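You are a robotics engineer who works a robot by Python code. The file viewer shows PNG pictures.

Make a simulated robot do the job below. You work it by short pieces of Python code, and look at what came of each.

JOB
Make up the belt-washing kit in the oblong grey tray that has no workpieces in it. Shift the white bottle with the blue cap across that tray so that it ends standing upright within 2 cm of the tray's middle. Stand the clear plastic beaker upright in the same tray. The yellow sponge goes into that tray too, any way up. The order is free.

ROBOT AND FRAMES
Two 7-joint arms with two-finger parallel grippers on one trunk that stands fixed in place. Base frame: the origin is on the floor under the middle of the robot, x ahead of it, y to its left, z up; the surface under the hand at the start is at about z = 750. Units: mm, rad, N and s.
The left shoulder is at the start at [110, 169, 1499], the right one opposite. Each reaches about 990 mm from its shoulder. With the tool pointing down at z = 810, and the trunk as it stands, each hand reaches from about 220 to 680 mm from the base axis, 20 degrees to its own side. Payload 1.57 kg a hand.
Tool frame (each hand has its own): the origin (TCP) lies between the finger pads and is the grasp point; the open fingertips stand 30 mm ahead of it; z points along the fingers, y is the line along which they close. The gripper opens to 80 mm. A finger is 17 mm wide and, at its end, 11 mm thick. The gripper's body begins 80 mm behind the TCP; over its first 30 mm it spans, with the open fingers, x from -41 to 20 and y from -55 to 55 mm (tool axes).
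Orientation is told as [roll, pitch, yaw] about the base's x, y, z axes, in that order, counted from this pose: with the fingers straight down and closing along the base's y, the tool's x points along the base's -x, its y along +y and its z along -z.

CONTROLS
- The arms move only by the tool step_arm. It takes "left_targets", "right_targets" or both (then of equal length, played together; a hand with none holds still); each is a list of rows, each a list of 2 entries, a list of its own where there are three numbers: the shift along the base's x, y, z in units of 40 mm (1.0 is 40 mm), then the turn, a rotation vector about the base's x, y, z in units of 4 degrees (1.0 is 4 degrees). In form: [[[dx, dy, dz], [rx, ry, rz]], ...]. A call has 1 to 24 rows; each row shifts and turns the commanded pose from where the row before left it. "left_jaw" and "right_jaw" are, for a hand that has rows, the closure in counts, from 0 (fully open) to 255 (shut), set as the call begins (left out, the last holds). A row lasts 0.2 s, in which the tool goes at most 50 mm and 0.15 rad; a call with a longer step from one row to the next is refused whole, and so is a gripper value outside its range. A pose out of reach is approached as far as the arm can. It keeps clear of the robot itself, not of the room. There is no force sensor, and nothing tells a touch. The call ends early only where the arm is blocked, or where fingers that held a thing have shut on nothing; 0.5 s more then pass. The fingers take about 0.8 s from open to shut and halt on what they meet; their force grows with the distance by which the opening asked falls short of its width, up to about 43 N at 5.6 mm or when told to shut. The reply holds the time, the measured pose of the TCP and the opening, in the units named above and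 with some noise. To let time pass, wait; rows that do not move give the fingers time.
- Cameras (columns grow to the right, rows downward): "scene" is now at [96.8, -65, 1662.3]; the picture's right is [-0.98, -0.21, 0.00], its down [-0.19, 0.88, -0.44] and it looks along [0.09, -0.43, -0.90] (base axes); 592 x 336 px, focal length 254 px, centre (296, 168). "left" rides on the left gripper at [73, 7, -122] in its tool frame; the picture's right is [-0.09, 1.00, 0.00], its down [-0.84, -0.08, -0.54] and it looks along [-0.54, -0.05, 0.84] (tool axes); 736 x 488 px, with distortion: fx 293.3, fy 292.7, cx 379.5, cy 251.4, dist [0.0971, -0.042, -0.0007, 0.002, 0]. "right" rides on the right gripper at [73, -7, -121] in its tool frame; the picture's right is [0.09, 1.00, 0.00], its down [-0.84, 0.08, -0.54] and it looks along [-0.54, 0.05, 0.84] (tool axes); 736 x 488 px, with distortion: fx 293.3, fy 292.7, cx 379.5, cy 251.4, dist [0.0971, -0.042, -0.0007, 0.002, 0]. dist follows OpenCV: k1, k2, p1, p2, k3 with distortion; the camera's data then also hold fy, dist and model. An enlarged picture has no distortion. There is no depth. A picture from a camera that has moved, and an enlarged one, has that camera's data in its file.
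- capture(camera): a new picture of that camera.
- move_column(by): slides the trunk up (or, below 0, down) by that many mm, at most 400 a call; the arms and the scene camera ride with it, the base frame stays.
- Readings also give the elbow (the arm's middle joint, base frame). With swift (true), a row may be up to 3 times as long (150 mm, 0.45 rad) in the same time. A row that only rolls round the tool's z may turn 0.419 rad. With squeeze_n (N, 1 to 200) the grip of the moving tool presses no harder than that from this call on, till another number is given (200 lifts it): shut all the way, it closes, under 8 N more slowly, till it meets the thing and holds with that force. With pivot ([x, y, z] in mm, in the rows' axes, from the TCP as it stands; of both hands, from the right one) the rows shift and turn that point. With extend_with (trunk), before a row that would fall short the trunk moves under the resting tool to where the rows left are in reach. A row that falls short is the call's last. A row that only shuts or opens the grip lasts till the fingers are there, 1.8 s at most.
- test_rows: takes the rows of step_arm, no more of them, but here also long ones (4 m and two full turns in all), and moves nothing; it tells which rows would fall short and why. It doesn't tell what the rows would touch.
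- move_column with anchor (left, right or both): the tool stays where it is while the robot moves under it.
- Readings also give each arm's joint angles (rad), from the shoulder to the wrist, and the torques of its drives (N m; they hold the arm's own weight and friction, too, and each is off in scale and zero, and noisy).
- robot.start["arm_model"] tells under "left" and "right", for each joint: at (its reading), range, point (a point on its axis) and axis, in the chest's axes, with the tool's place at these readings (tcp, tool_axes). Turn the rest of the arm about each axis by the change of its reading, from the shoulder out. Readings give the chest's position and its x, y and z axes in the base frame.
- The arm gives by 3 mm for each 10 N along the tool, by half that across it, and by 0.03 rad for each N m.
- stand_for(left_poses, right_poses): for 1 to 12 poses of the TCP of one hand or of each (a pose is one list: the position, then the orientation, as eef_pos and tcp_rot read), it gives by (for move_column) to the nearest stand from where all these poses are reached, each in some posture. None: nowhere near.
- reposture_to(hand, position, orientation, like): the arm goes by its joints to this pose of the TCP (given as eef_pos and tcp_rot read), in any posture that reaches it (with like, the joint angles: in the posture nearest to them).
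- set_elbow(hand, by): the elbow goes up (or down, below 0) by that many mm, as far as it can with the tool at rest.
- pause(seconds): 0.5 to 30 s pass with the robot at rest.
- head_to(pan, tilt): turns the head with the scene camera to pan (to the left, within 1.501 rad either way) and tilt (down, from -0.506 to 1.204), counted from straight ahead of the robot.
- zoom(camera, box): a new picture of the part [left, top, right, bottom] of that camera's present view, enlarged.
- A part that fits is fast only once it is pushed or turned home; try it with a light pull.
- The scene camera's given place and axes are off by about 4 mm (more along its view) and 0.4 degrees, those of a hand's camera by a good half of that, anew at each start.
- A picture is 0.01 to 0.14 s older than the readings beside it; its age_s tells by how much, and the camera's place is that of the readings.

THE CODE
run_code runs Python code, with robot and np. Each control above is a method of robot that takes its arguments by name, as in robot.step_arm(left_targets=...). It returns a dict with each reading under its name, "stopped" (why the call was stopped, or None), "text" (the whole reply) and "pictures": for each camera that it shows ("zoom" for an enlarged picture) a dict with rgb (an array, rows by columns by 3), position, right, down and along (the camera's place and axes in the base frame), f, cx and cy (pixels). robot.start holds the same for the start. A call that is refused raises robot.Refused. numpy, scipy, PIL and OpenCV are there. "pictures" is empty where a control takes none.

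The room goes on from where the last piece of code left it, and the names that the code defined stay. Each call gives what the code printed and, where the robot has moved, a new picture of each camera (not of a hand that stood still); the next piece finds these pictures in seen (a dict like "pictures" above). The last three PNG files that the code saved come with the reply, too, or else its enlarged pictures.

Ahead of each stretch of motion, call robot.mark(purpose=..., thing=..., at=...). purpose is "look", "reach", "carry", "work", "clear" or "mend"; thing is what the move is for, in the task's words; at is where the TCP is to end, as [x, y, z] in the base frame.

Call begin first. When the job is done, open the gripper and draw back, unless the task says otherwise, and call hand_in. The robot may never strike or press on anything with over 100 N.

Request:
begin()

```text
The code runs in /workdir/runs/start0.
time_s: 0.0
left_eef_pos: [652.4, -56.2, 1091.2]
left_tcp_rot: [0.002, 0.002, 0.001]
left_grip_width: 80.0
left_joint angles: [-0.99, 0.581, 0.407, -0.021, -0.124, -0.534, 0.18]
left_joint torques: [-0.55, 12.5, -2.0, 3.97, 0.02, -0.07, 0.03]
left_elbow: [463.7, -20.9, 1384.1]
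right_eef_pos: [122.4, -744.5, 960.0]
right_tcp_rot: [0.0, 0.002, -0.002]
right_grip_width: 80.0
right_joint angles: [1.03, 0.419, 0.349, 0.063, 0.199, -0.525, -1.702]
right_joint torques: [-0.07, 13.95, 2.57, 3.53, -0.08, -0.04, -0.01]
right_elbow: [144.7, -552.0, 1255.8]
trunk travel left (down, up): [-813.0, 77.0]
chest position: [2.9, -2.6, 1414.0]
chest axes: [[1.0, 0.0, -0.0022], [0.0, 1.0, 0.0022], [0.0022, -0.0022, 1.0]]
head pan, tilt: [-1.36, 1.112]
at 0 s; pictures: scene, right, left
```

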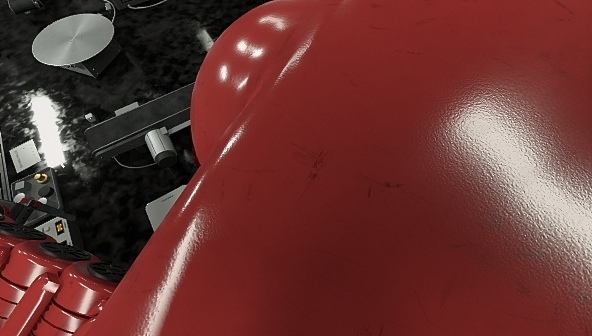

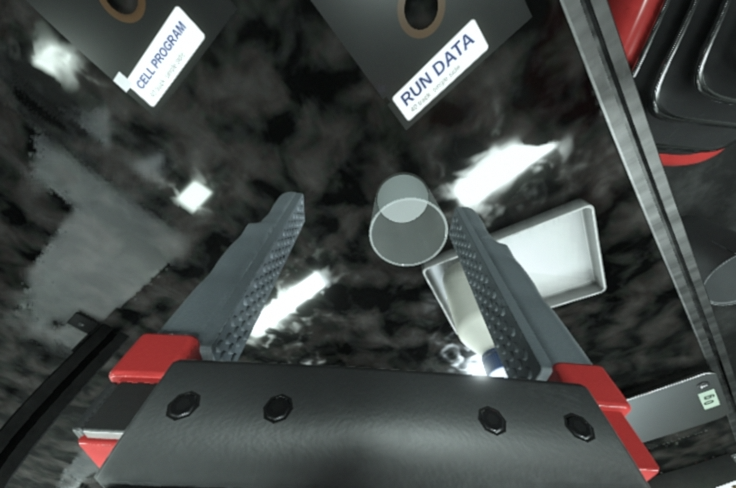

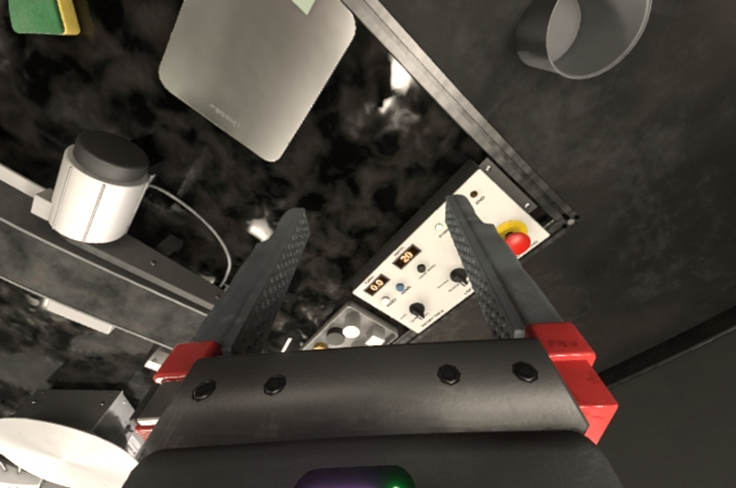

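```python
import json
s=robot.start
print(s.keys())
for k,v in s['pictures'].items():
    print(k,{a:(b if a!='rgb' else b.shape) for a,b in v.items()})
print(s['arm_model'])
from PIL import Image
for k,v in s['pictures'].items():
    Image.fromarray(v['rgb']).resize((v['rgb'].shape[1]*2,v['rgb'].shape[0]*2),Image.LANCZOS).save(f'{k}0.png')
```

```text
dict_keys(['stopped', 'text', 'time_s', 'left_eef_pos', 'left_tcp_rot', 'left_grip_width', 'left_joint angles', 'left_joint torques', 'left_elbow', 'right_eef_pos', 'right_tcp_rot', 'right_grip_width', 'right_joint angles', 'right_joint torques', 'right_elbow', 'trunk travel left (down, up)', 'chest position', 'chest axes', 'head pan, tilt', 'pictures', 'arm_model'])
scene {'position': array([  96.8,  -65. , 1662.3]), 'right': array([-0.9776, -0.2104,  0.0017]), 'down': array([-0.1896,  0.8775, -0.4405]), 'along': array([ 0.0912, -0.4309, -0.8978]), 'f': 254.2, 'cx': 296.0, 'cy': 168.0, 'age_s': 0.033, 'rgb': (336, 592, 3)}
right {'position': array([  51.2, -749.9, 1082.6]), 'right': array([-0.0919,  0.9957,  0.0018]), 'down': array([0.8372, 0.0763, 0.5414]), 'along': array([ 0.5389,  0.0513, -0.8407]), 'f': 293.3, 'cx': 379.5, 'cy': 251.4, 'fy': 292.7, 'dist': array([ 0.0971, -0.042 , -0.0007,  0.002 ,  0.    ]), 'model': 'radial', 'age_s': 0.046, 'rgb': (488, 736, 3)}
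left {'position': array([ 581.5,  -50.5, 1212.7]), 'right': array([0.0919, 0.9957, 0.0015]), 'down': array([ 0.8382, -0.0782,  0.5399]), 'along': array([ 0.5376, -0.0484, -0.8418]), 'f': 293.3, 'cx': 379.5, 'cy': 251.4, 'fy': 292.7, 'dist': array([ 0.0971, -0.042 , -0.0007,  0.002 ,  0.    ]), 'model': 'radial', 'age_s': 0.022, 'rgb': (488, 736, 3)}
{'left': {'at': [-0.98995, 0.58119, 0.40666, -0.02129, -0.12409, -0.53477, 0.17977], 'range': [[-2.46091, 2.46091], [-0.41888, 0.64577], [-0.62832, 0.62832], [-0.29671, 0.64577], [-2.86234, 2.86234], [-0.68068, 0.68068], [-3.00197, 3.00197]], 'point': [[106.8, 172.6, 85.4], [153.4, 101.7, -70.3], [232.1, 23.3, -51.0], [458.1, -16.3, -30.5], [514.7, -26.6, -28.5], [647.0, -50.9, -103.5], [647.2, -51.1, -163.5]], 'axis': [[-0.0022, 0.0022, 1.0], [-2.508, -1.6462, -0.0018], [-0.1927, 0.2914, 1.9693], [-0.7281, -3.9005, 0.5059], [-0.9832, 0.1789, -0.0362], [-0.5372, -2.9515, 0.0084], [-0.0024, 0.0033, 1.0]], 'slides': [False, False, False, False, False, False, False], 'tcp': [647.5, -51.6, -318.5], 'tool_axes': [[-1.0, 0.0002, -0.0024], [0.0002, 1.0, -0.0033], [0.0024, -0.0033, -1.0]]}, 'right': {'at': [1.03044, 0.4194, 0.34837, 0.06266, 0.19984, -0.52569, -1.7017], 'range': [[-2.46091, 2.46091], [-0.41888, 0.64577], [-0.62832, 0.62832], [-0.29671, 0.64577], [-2.86234, 2.86234], [-0.68068, 0.68068], [-3.00197, 3.00197]], 'point': [[106.8, -166.1, 86.2], [141.2, -223.3, -89.7], [179.1, -324.6, -123.8], [142.6, -549.1, -156.8], [135.1, -606.2, -156.2], [118.0, -738.7, -233.8], [118.2, -739.0, -293.8]], 'axis': [[0.0022, -0.0022, -1.0], [-2.5725, -1.5434, -0.0022], [-0.3123, 0.5233, -1.9049], [-3.8889, 0.5181, 0.7799], [-0.1302, -0.9914, 0.0096], [-2.9745, 0.3904, -0.0106], [0.0031, -0.0036, -1.0]], 'slides': [False, False, False, False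, False, False, False], 'tcp': [118.7, -739.5, -448.8], 'tool_axes': [[-1.0, -0.0004, -0.0031], [-0.0003, 1.0, -0.0036], [0.0031, -0.0036, -1.0]]}}
at 0 s; pictures: scene0.png, right0.png, left0.png
```

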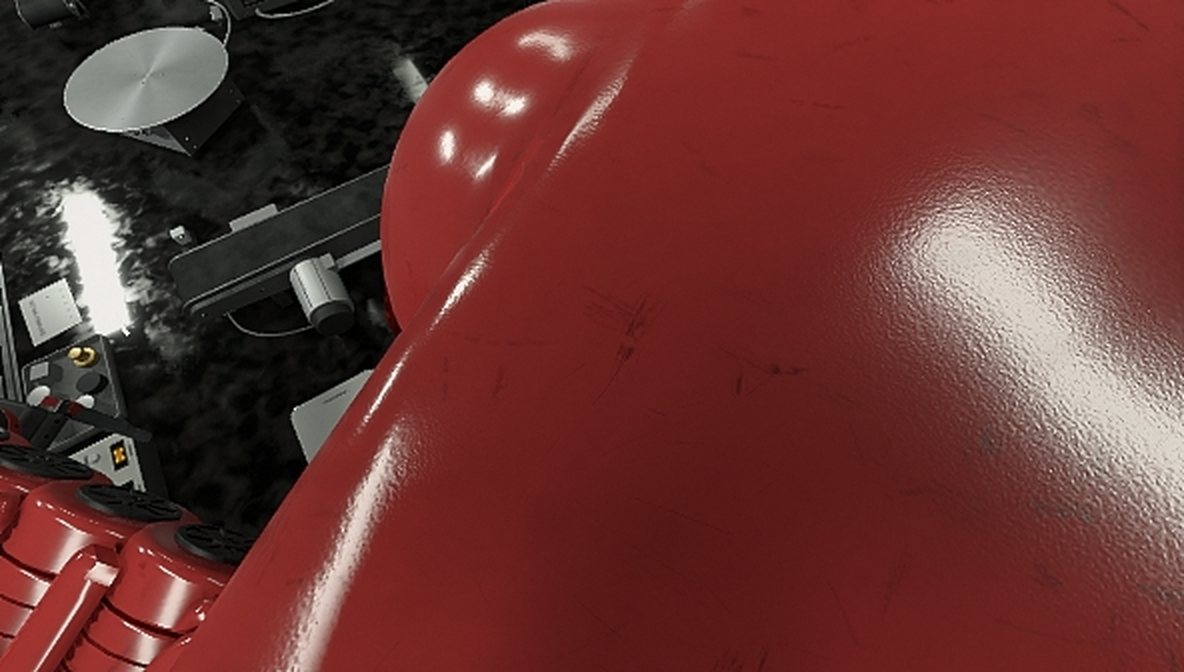

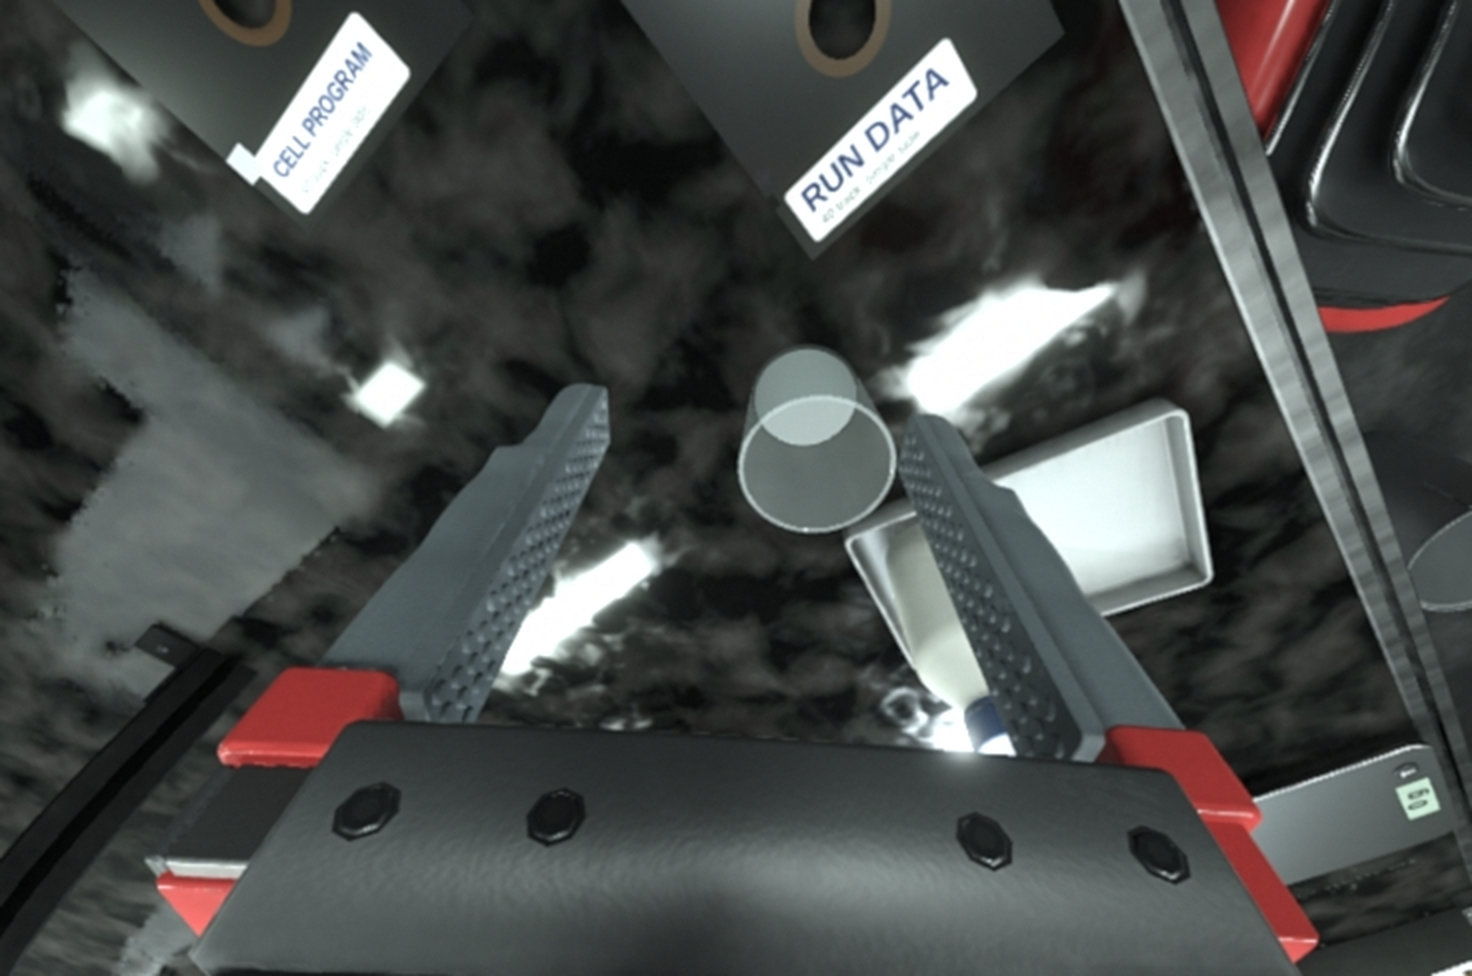

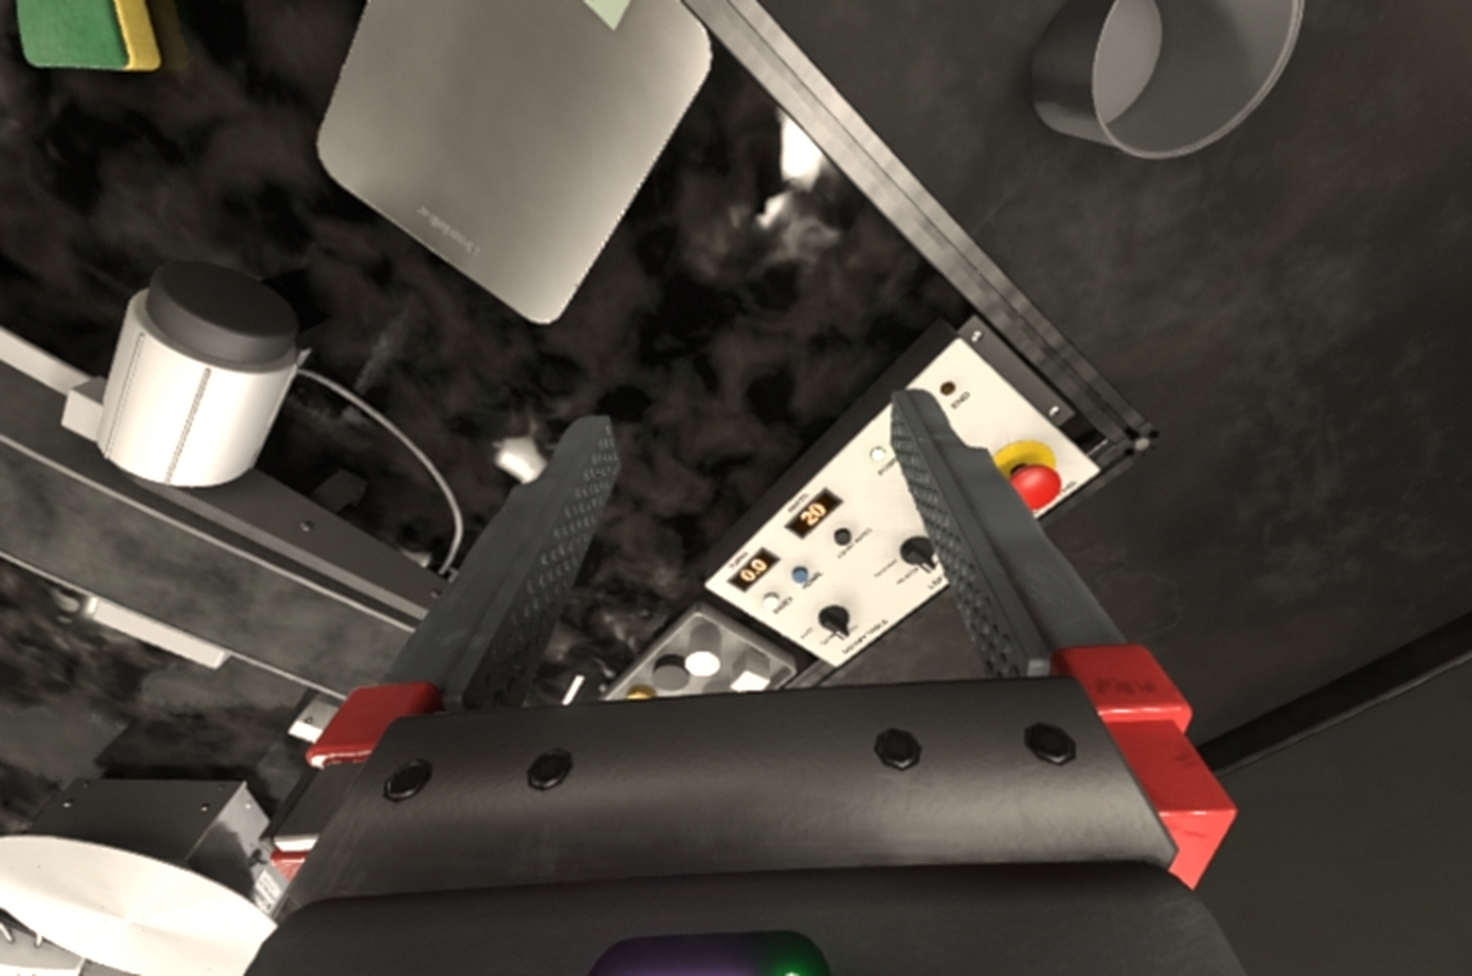

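```python
import cv2
from scipy.spatial.transform import Rotation as Rot
def Kof(p): return np.array([[p['f'],0,p['cx']],[0,p.get('fy',p['f']),p['cy']],[0,0,1.]])
def Dof(p): return np.array(p['dist'],float) if p.get('dist') is not None else np.zeros(5)
def Rof(p): return np.array([p['right'],p['down'],p['along']]).T
def ray(p,u,v):
    xy=cv2.undistortPointsIter(np.array([[[u,v]]],float),Kof(p),Dof(p),None,None,(3,100,1e-9))[0,0]
    d=Rof(p)@np.array([xy[0],xy[1],1.]); return d/np.linalg.norm(d)
def onz(p,u,v,z):
    d=ray(p,u,v); o=np.array(p['position']); return o+d*(z-o[2])/d[2]
def proj(p,P):
    P=np.atleast_2d(np.array(P,float)); Q=(P-np.array(p['position']))@np.linalg.inv(Rof(p)).T
    return cv2.projectPoints(Q,np.zeros(3),np.zeros(3),Kof(p),Dof(p))[0][:,0]
def tri(obs):
    A=np.zeros((3,3));b=np.zeros(3)
    for p,u,v in obs:
        d=ray(p,u,v);M=np.eye(3)-np.outer(d,d);A+=M;b+=M@np.array(p['position'])
    X=np.linalg.solve(A,b)
    return X,[float(np.linalg.norm(np.cross(X-np.array(p['position']),ray(p,u,v)))) for p,u,v in obs]
np.set_printoptions(precision=1,suppress=True)
R0=s['pictures']['right'];L0=s['pictures']['left'];S0=s['pictures']['scene']
print('beaker bottom',onz(R0,403,198,752),onz(R0,378,198,752),onz(R0,428,198,752))
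for z in (830,850,870): print('rim',z,onz(R0,408,231,z),onz(R0,370,233,z),onz(R0,447,231,z))
for uv in [(422,268),(592,199),(607,292)]: print('tray',onz(R0,*uv,780))
for uv in [(12,32),(80,34),(62,34)]: print('sponge',onz(L0,*uv,780))
def ortho(p,z,x0,x1,y0,y1,sc=1.5):
    # picture: up=+x, right=-y
    xs=np.arange(x1,x0,-1/sc);ys=np.arange(y1,y0,-1/sc)
    X,Y=np.meshgrid(xs,ys,indexing='ij');P=np.stack([X.ravel(),Y.ravel(),np.full(X.size,z)],1)
    Q=(P-np.array(p['position']))@Rof(p)
    uv=proj(p,P); bad=(Q[:,2]<=0)|(np.hypot(Q[:,0],Q[:,1])/Q[:,2]>1.7); uv[bad]=-100
    im=cv2.remap(p['rgb'],uv[:,0].reshape(X.shape).astype('f4'),uv[:,1].reshape(X.shape).astype('f4'),cv2.INTER_CUBIC)
    for x in range(int(np.ceil(x0/100))*100,x1,100):
        r=int((x1-x)*sc);cv2.line(im,(0,r),(im.shape[1],r),(0,255,255),1);cv2.putText(im,f'x{x}',(2,r-2),0,.45,(255,255,0),1)
    for y in range(int(np.ceil(y0/100))*100,y1,100):
        c=int((y1-y)*sc);cv2.line(im,(c,0),(c,im.shape[0]),(0,255,255),1);cv2.putText(im,f'y{y}',(c+2,12),0,.45,(255,255,0),1)
    return im
for n,p in (('R',R0),('L',L0),('S',S0)):
    Image.fromarray(ortho(p,750,-150,1000,-1200,200,0.8)).save(f'o{n}.png')
```

```text
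beaker bottom [ 184.8 -708.8  752. ] [ 187.5 -738.5  752. ] [ 182.3 -679.1  752. ]
rim 830 [ 186.9 -708.9  830. ] [ 192.5 -745.8  830. ] [ 183.6 -671.2  830. ]
rim 850 [ 176.2 -712.1  850. ] [ 181.3 -746.1  850. ] [ 173.1 -677.4  850. ]
rim 870 [ 165.4 -715.4  870. ] [ 170.1 -746.4  870. ] [ 162.6 -683.6  870. ]
tray [ 265.3 -675.4  780. ]
tray [ 158.8 -513.   780. ]
tray [ 280.8 -434.4  780. ]
sponge [ 514.4 -476.4  780. ]
sponge [ 530.5 -391.3  780. ]
sponge [ 527.7 -412.9  780. ]
at 0 s; pictures: oR.png, oL.png, oS.png
```

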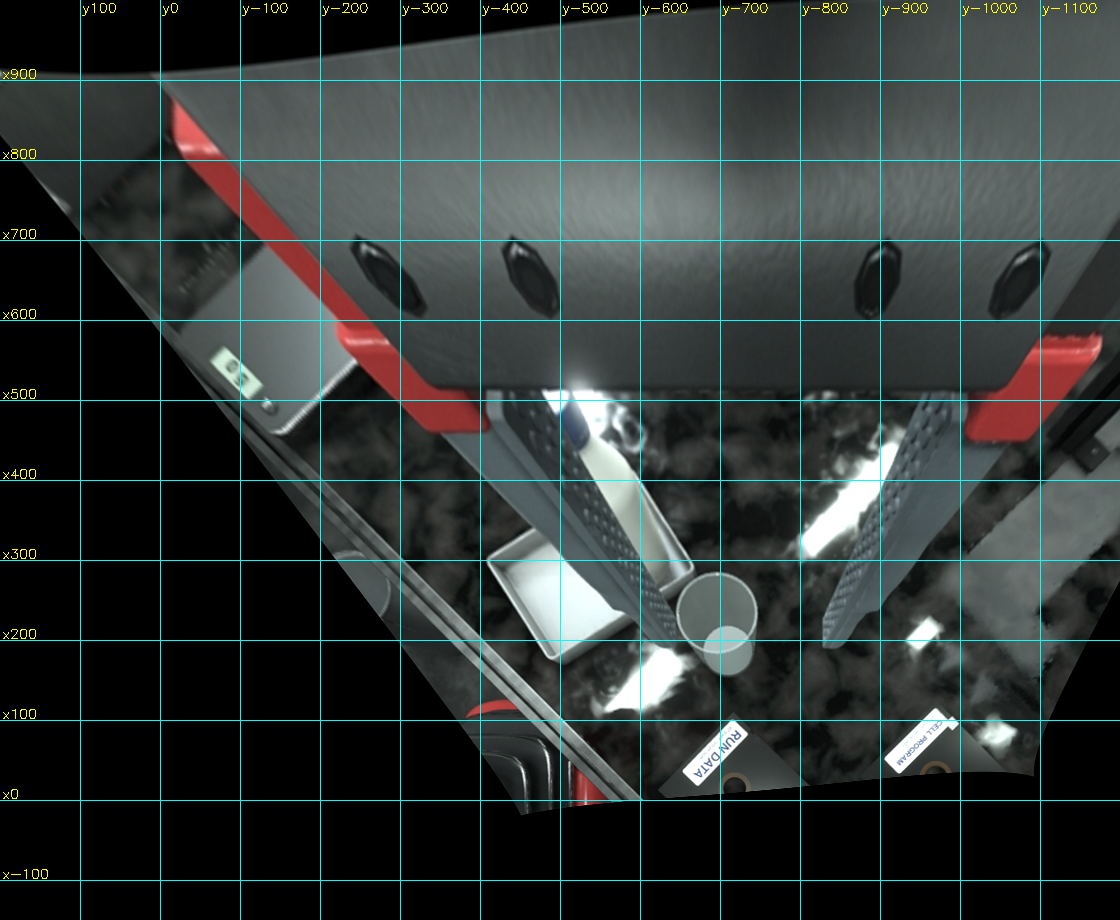

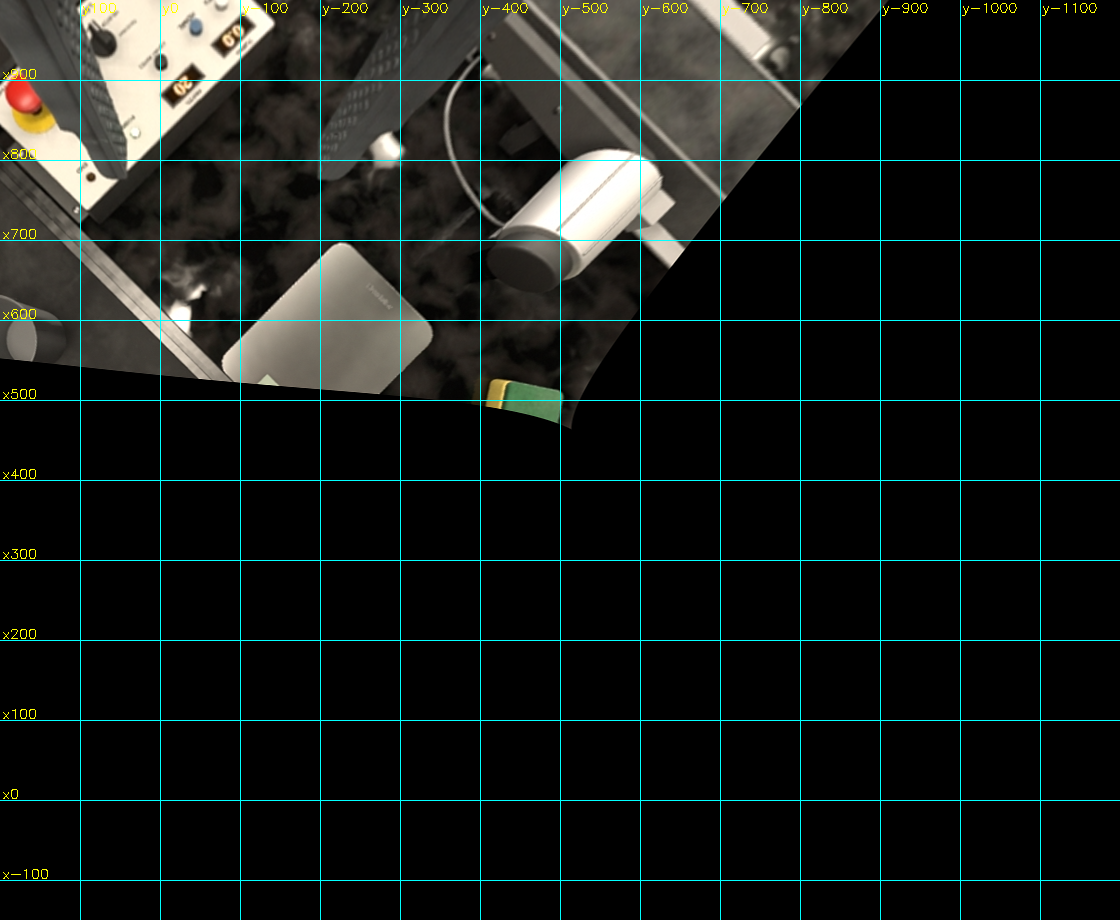

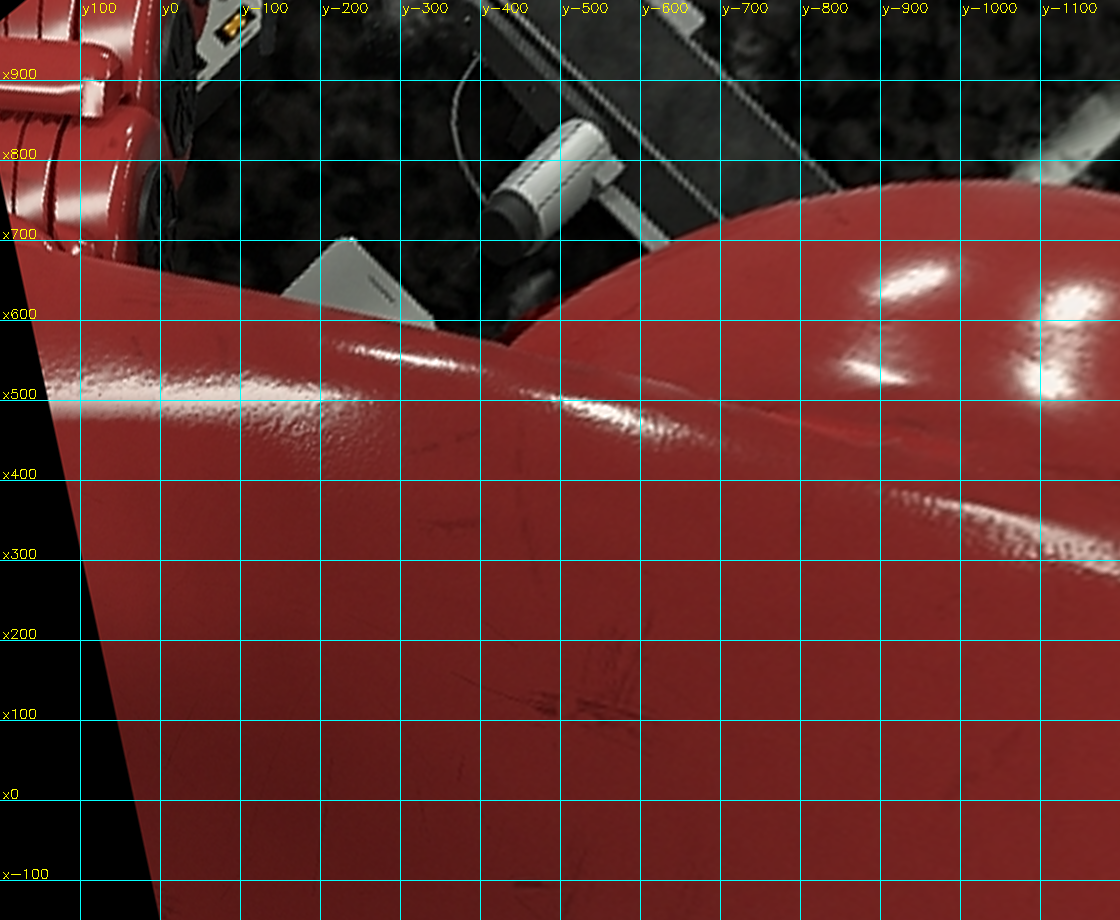

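```python
robot.mark(purpose="look",thing="yellow sponge and grey tray",at=[122.4,-744.5,960.0])
r=robot.head_to(pan=-0.3,tilt=1.15)
print(r['text'])
S1=robot.capture(camera='scene')['pictures']['scene']
print({a:b for a,b in S1.items() if a!='rgb'})
def save(p,n,k=2):
    a=p['rgb'] if isinstance(p,dict) else p
    Image.fromarray(a).resize((int(a.shape[1]*k),int(a.shape[0]*k)),Image.LANCZOS).save(n+'.png')
save(S1,'S1')
```

```text
time_s: 1.7
left_eef_pos: [652.0, -56.5, 1091.2]
left_tcp_rot: [0.002, 0.003, 0.001]
left_grip_width: 80.0
left_joint angles: [-0.99, 0.581, 0.405, -0.021, -0.124, -0.536, 0.182]
left_joint torques: [-0.53, 12.15, -1.91, 3.97, -0.01, -0.11, 0.01]
left_elbow: [459.5, -21.3, 1383.1]
right_eef_pos: [121.3, -743.8, 960.9]
right_tcp_rot: [0.001, 0.002, -0.002]
right_grip_width: 80.0
right_joint angles: [1.038, 0.421, 0.344, 0.061, 0.194, -0.525, -1.7]
right_joint torques: [-0.25, 14.18, 2.62, 2.91, -0.11, 0.01, -0.01]
right_elbow: [143.9, -555.1, 1257.3]
trunk travel left (down, up): [-813.0, 77.0]
chest position: [3.0, -2.6, 1414.0]
chest axes: [[1.0, 0.0, -0.0022], [0.0, 1.0, 0.0022], [0.0022, -0.0022, 1.0]]
head pan, tilt: [-0.298, 1.15]
{'position': array([ 141. ,  -21.3, 1660. ]), 'right': array([-0.3, -1. , -0. ]), 'down': array([-0.9,  0.3, -0.4]), 'along': array([ 0.4, -0.1, -0.9]), 'f': 254.2, 'cx': 296.0, 'cy': 168.0, 'age_s': 0.036}
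at 2 s; pictures: scene, S1.png
```

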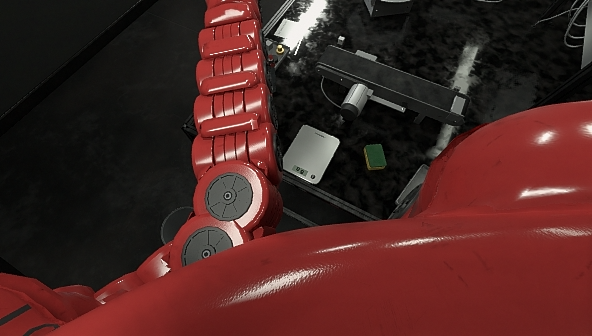

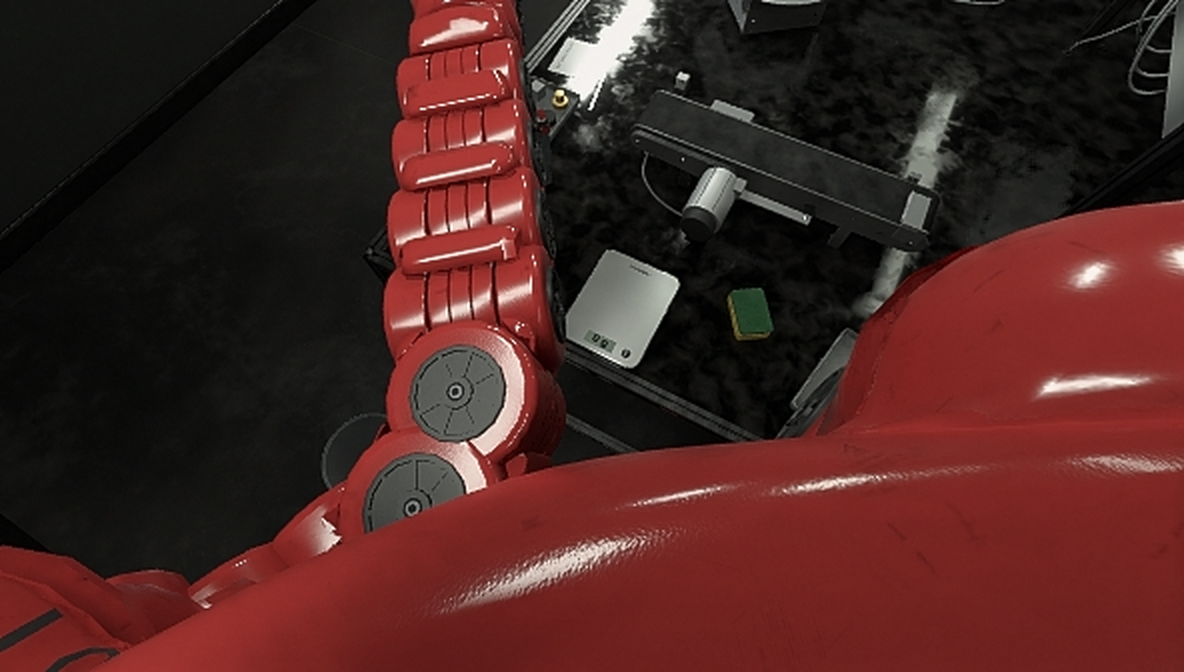

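```python
def zoom(c,b): return robot.zoom(camera=c,box=b)['pictures']['zoom']
Zs=zoom('scene',[345,125,445,225]);Zb=zoom('right',[340,160,480,280]);Zt=zoom('right',[400,180,630,400])
for n,z in (('Zs',Zs),('Zb',Zb),('Zt',Zt)):
    print(n,z['rgb'].shape,{a:b for a,b in z.items() if a!='rgb'}); save(z,n,2)
```

```text
Zs (336, 592, 3) {'position': array([ 141. ,  -21.3, 1660. ]), 'right': array([-0.3, -1. , -0. ]), 'down': array([-0.9,  0.3, -0.4]), 'along': array([ 0.4, -0.1, -0.9]), 'f': 854.2, 'cx': -36.6, 'cy': 144.5, 'age_s': 0.036}
Zb (486, 736, 3) {'position': array([  51. , -750.6, 1083.9]), 'right': array([-0.1,  1. ,  0. ]), 'down': array([0.8, 0.1, 0.5]), 'along': array([ 0.5,  0.1, -0.8]), 'f': 1196.4, 'cx': 246.1, 'cy': 369.7, 'age_s': 0.049}
Zt (486, 736, 3) {'position': array([  51. , -750.6, 1083.9]), 'right': array([-0.1,  1. ,  0. ]), 'down': array([0.8, 0.1, 0.5]), 'along': array([ 0.5,  0.1, -0.8]), 'f': 657.9, 'cx': 78.3, 'cy': 159.3, 'age_s': 0.049}
at 2 s; pictures: Zs.png, Zb.png, Zt.png
```

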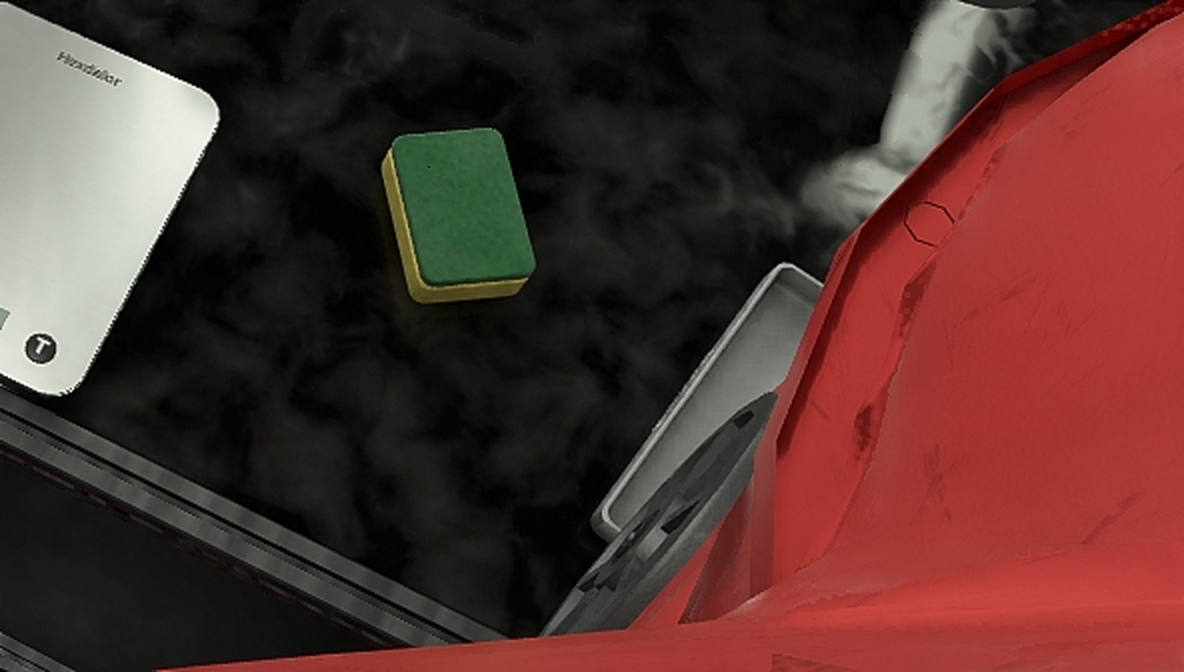

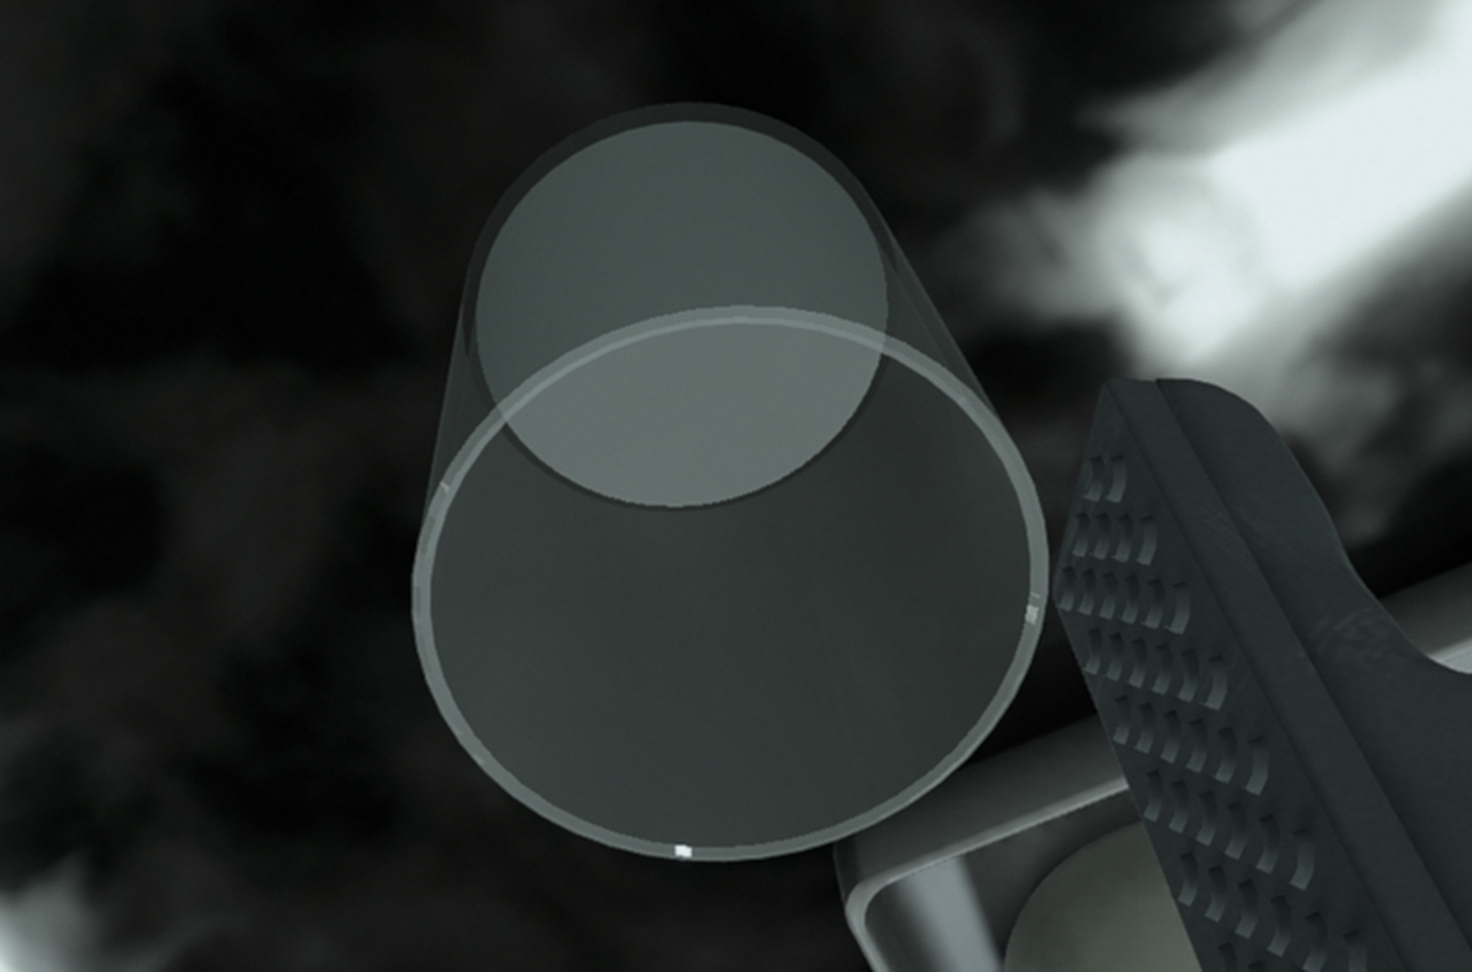

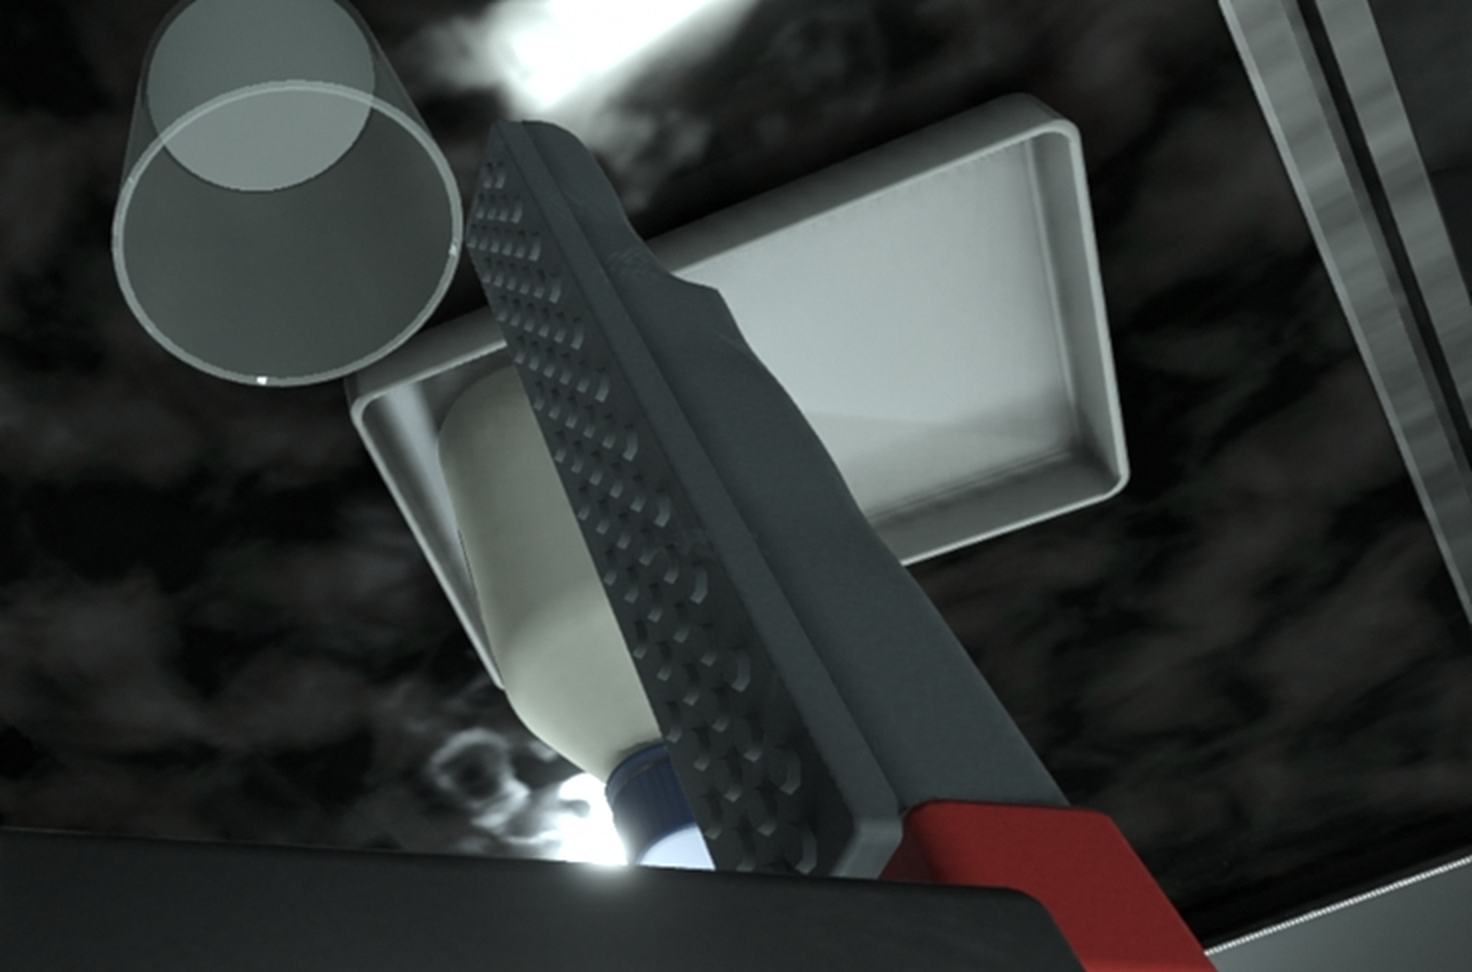

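```python
def circ(P):
    P=np.array(P)[:,:2];A=np.c_[2*P,np.ones(len(P))];b=(P**2).sum(1);x=np.linalg.lstsq(A,b,rcond=None)[0]
    r=np.sqrt(x[2]+x[0]**2+x[1]**2);return x[:2],r,np.std(np.linalg.norm(P-x[:2],axis=1))
def h(uv,k=2): return (uv[0]+.5)/k-.5,(uv[1]+.5)/k-.5
rim=[(412,595),(740,305),(1049,560),(715,861),(441,485),(950,775),(500,400),(885,332)]
bot=[(476,320),(690,121),(888,305),(675,507)]
boto=[(690,101),(466,280),(860,185),(545,155)]
for z in (750,755): print('bot',z,circ([onz(Zb,*h(q),z) for q in bot]),circ([onz(Zb,*h(q),z) for q in boto]))
for z in (825,830,835,840): print('rim',z,circ([onz(Zb,*h(q),z) for q in rim]))
print('corner',tri([(Zt,*h((1126,487))),(Zs,*h((597,515)))]))
for z in (775,780,785):
    print(z,[onz(Zt,*h(q),z) for q in [(352,405),(1074,123),(1126,487)]],[onz(Zs,*h(q),z) for q in [(597,515),(783,263)]])
print('sponge corner',tri([(Zs,*h((394,139))),(L0,*h((128,68)))]),tri([(Zs,*h((497,130))),(L0,*h((30,64)))]))
for z in (780,):
    P=np.array([onz(Zs,*h(q),z) for q in [(390,135),(499,127),(538,275),(423,286)]]);print(P,P.mean(0),np.linalg.norm(P-np.roll(P,1,0),axis=1))
print([onz(Zs,*h(q),750) for q in [(412,303),(520,295)]])
```

```text
bot 750 (array([ 188.5, -709. ]), np.float64(30.69868201556218), np.float64(0.01893701707973731)) (array([ 187.4, -709.3]), np.float64(32.276099018603134), np.float64(0.17928202388231435))
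bot 755 (array([ 186.4, -709.6]), np.float64(30.23898327319926), np.float64(0.018653443897958512)) (array([ 185.4, -710. ]), np.float64(31.792779177074483), np.float64(0.17659735745682392))
rim 825 (array([ 193.9, -707.4]), np.float64(39.395048724434474), np.float64(0.11223943431962669))
rim 830 (array([ 191.1, -708.2]), np.float64(38.6342327969697), np.float64(0.11007181295387075))
rim 835 (array([ 188.4, -709.1]), np.float64(37.87341686949083), np.float64(0.10790419158809245))
rim 840 (array([ 185.6, -709.9]), np.float64(37.1126009420119), np.float64(0.10573657022231699))
corner (array([ 282.1, -436.3,  778.8]), [2.1590917040387776, 2.1590917040386906])
775 [array([ 273.2, -672.5,  775. ]), array([ 168.3, -504.4,  775. ]), array([ 282.5, -432.3,  775. ])] [array([ 284.7, -439.2,  775. ]), array([ 388.4, -606.7,  775. ])]
780 [array([ 269.6, -673.8,  780. ]), array([ 166.4, -508.3,  780. ]), array([ 278.8, -437.5,  780. ])] [array([ 283.9, -436.8,  780. ]), array([ 387. , -603.4,  780. ])]
785 [array([ 266., -675.,  785.]), array([ 164.5, -512.3,  785. ]), array([ 275. , -442.6,  785. ])] [array([ 283.1, -434.4,  785. ]), array([ 385.6, -600.1,  785. ])]
sponge corner (array([ 528.1, -426. ,  767.8]), [4.59758982870576, 4.597589828705544]) (array([ 515.1, -486.7,  770. ]), [3.776893688221272, 3.7768936882211577])
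[[ 529.1 -423.6  780. ]
 [ 515.2 -487.   780. ]
 [ 421.2 -467.5  780. ]
 [ 434.1 -402.7  780. ]] [ 474.9 -445.2  780. ] [97.4 64.9 96.  66.1]
[array([ 436. , -405.2,  750. ]), array([ 422.1, -467.2,  750. ])]
at 2 s; pictures: none, as the robot has not moved
```

```python
Z1=zoom('right',[410,245,510,335]);Z2=zoom('right',[440,310,540,390]);Z3=zoom('right',[520,190,640,315])
for n,z in (('Z1',Z1),('Z2',Z2),('Z3',Z3)):
    print(n,z['rgb'].shape,z['f'],z['position']); 
    a=(255*(z['rgb']/255.)**0.7).astype('uint8'); save(a,n,2)
```

```text
Z1 (486, 736, 3) 1594.4 [  51.  -750.6 1083.9]
Z2 (486, 736, 3) 1811.6 [  51.  -750.6 1083.9]
Z3 (486, 736, 3) 1166.6 [  51.  -750.6 1083.9]
at 2 s; pictures: Z1.png, Z2.png, Z3.png
```

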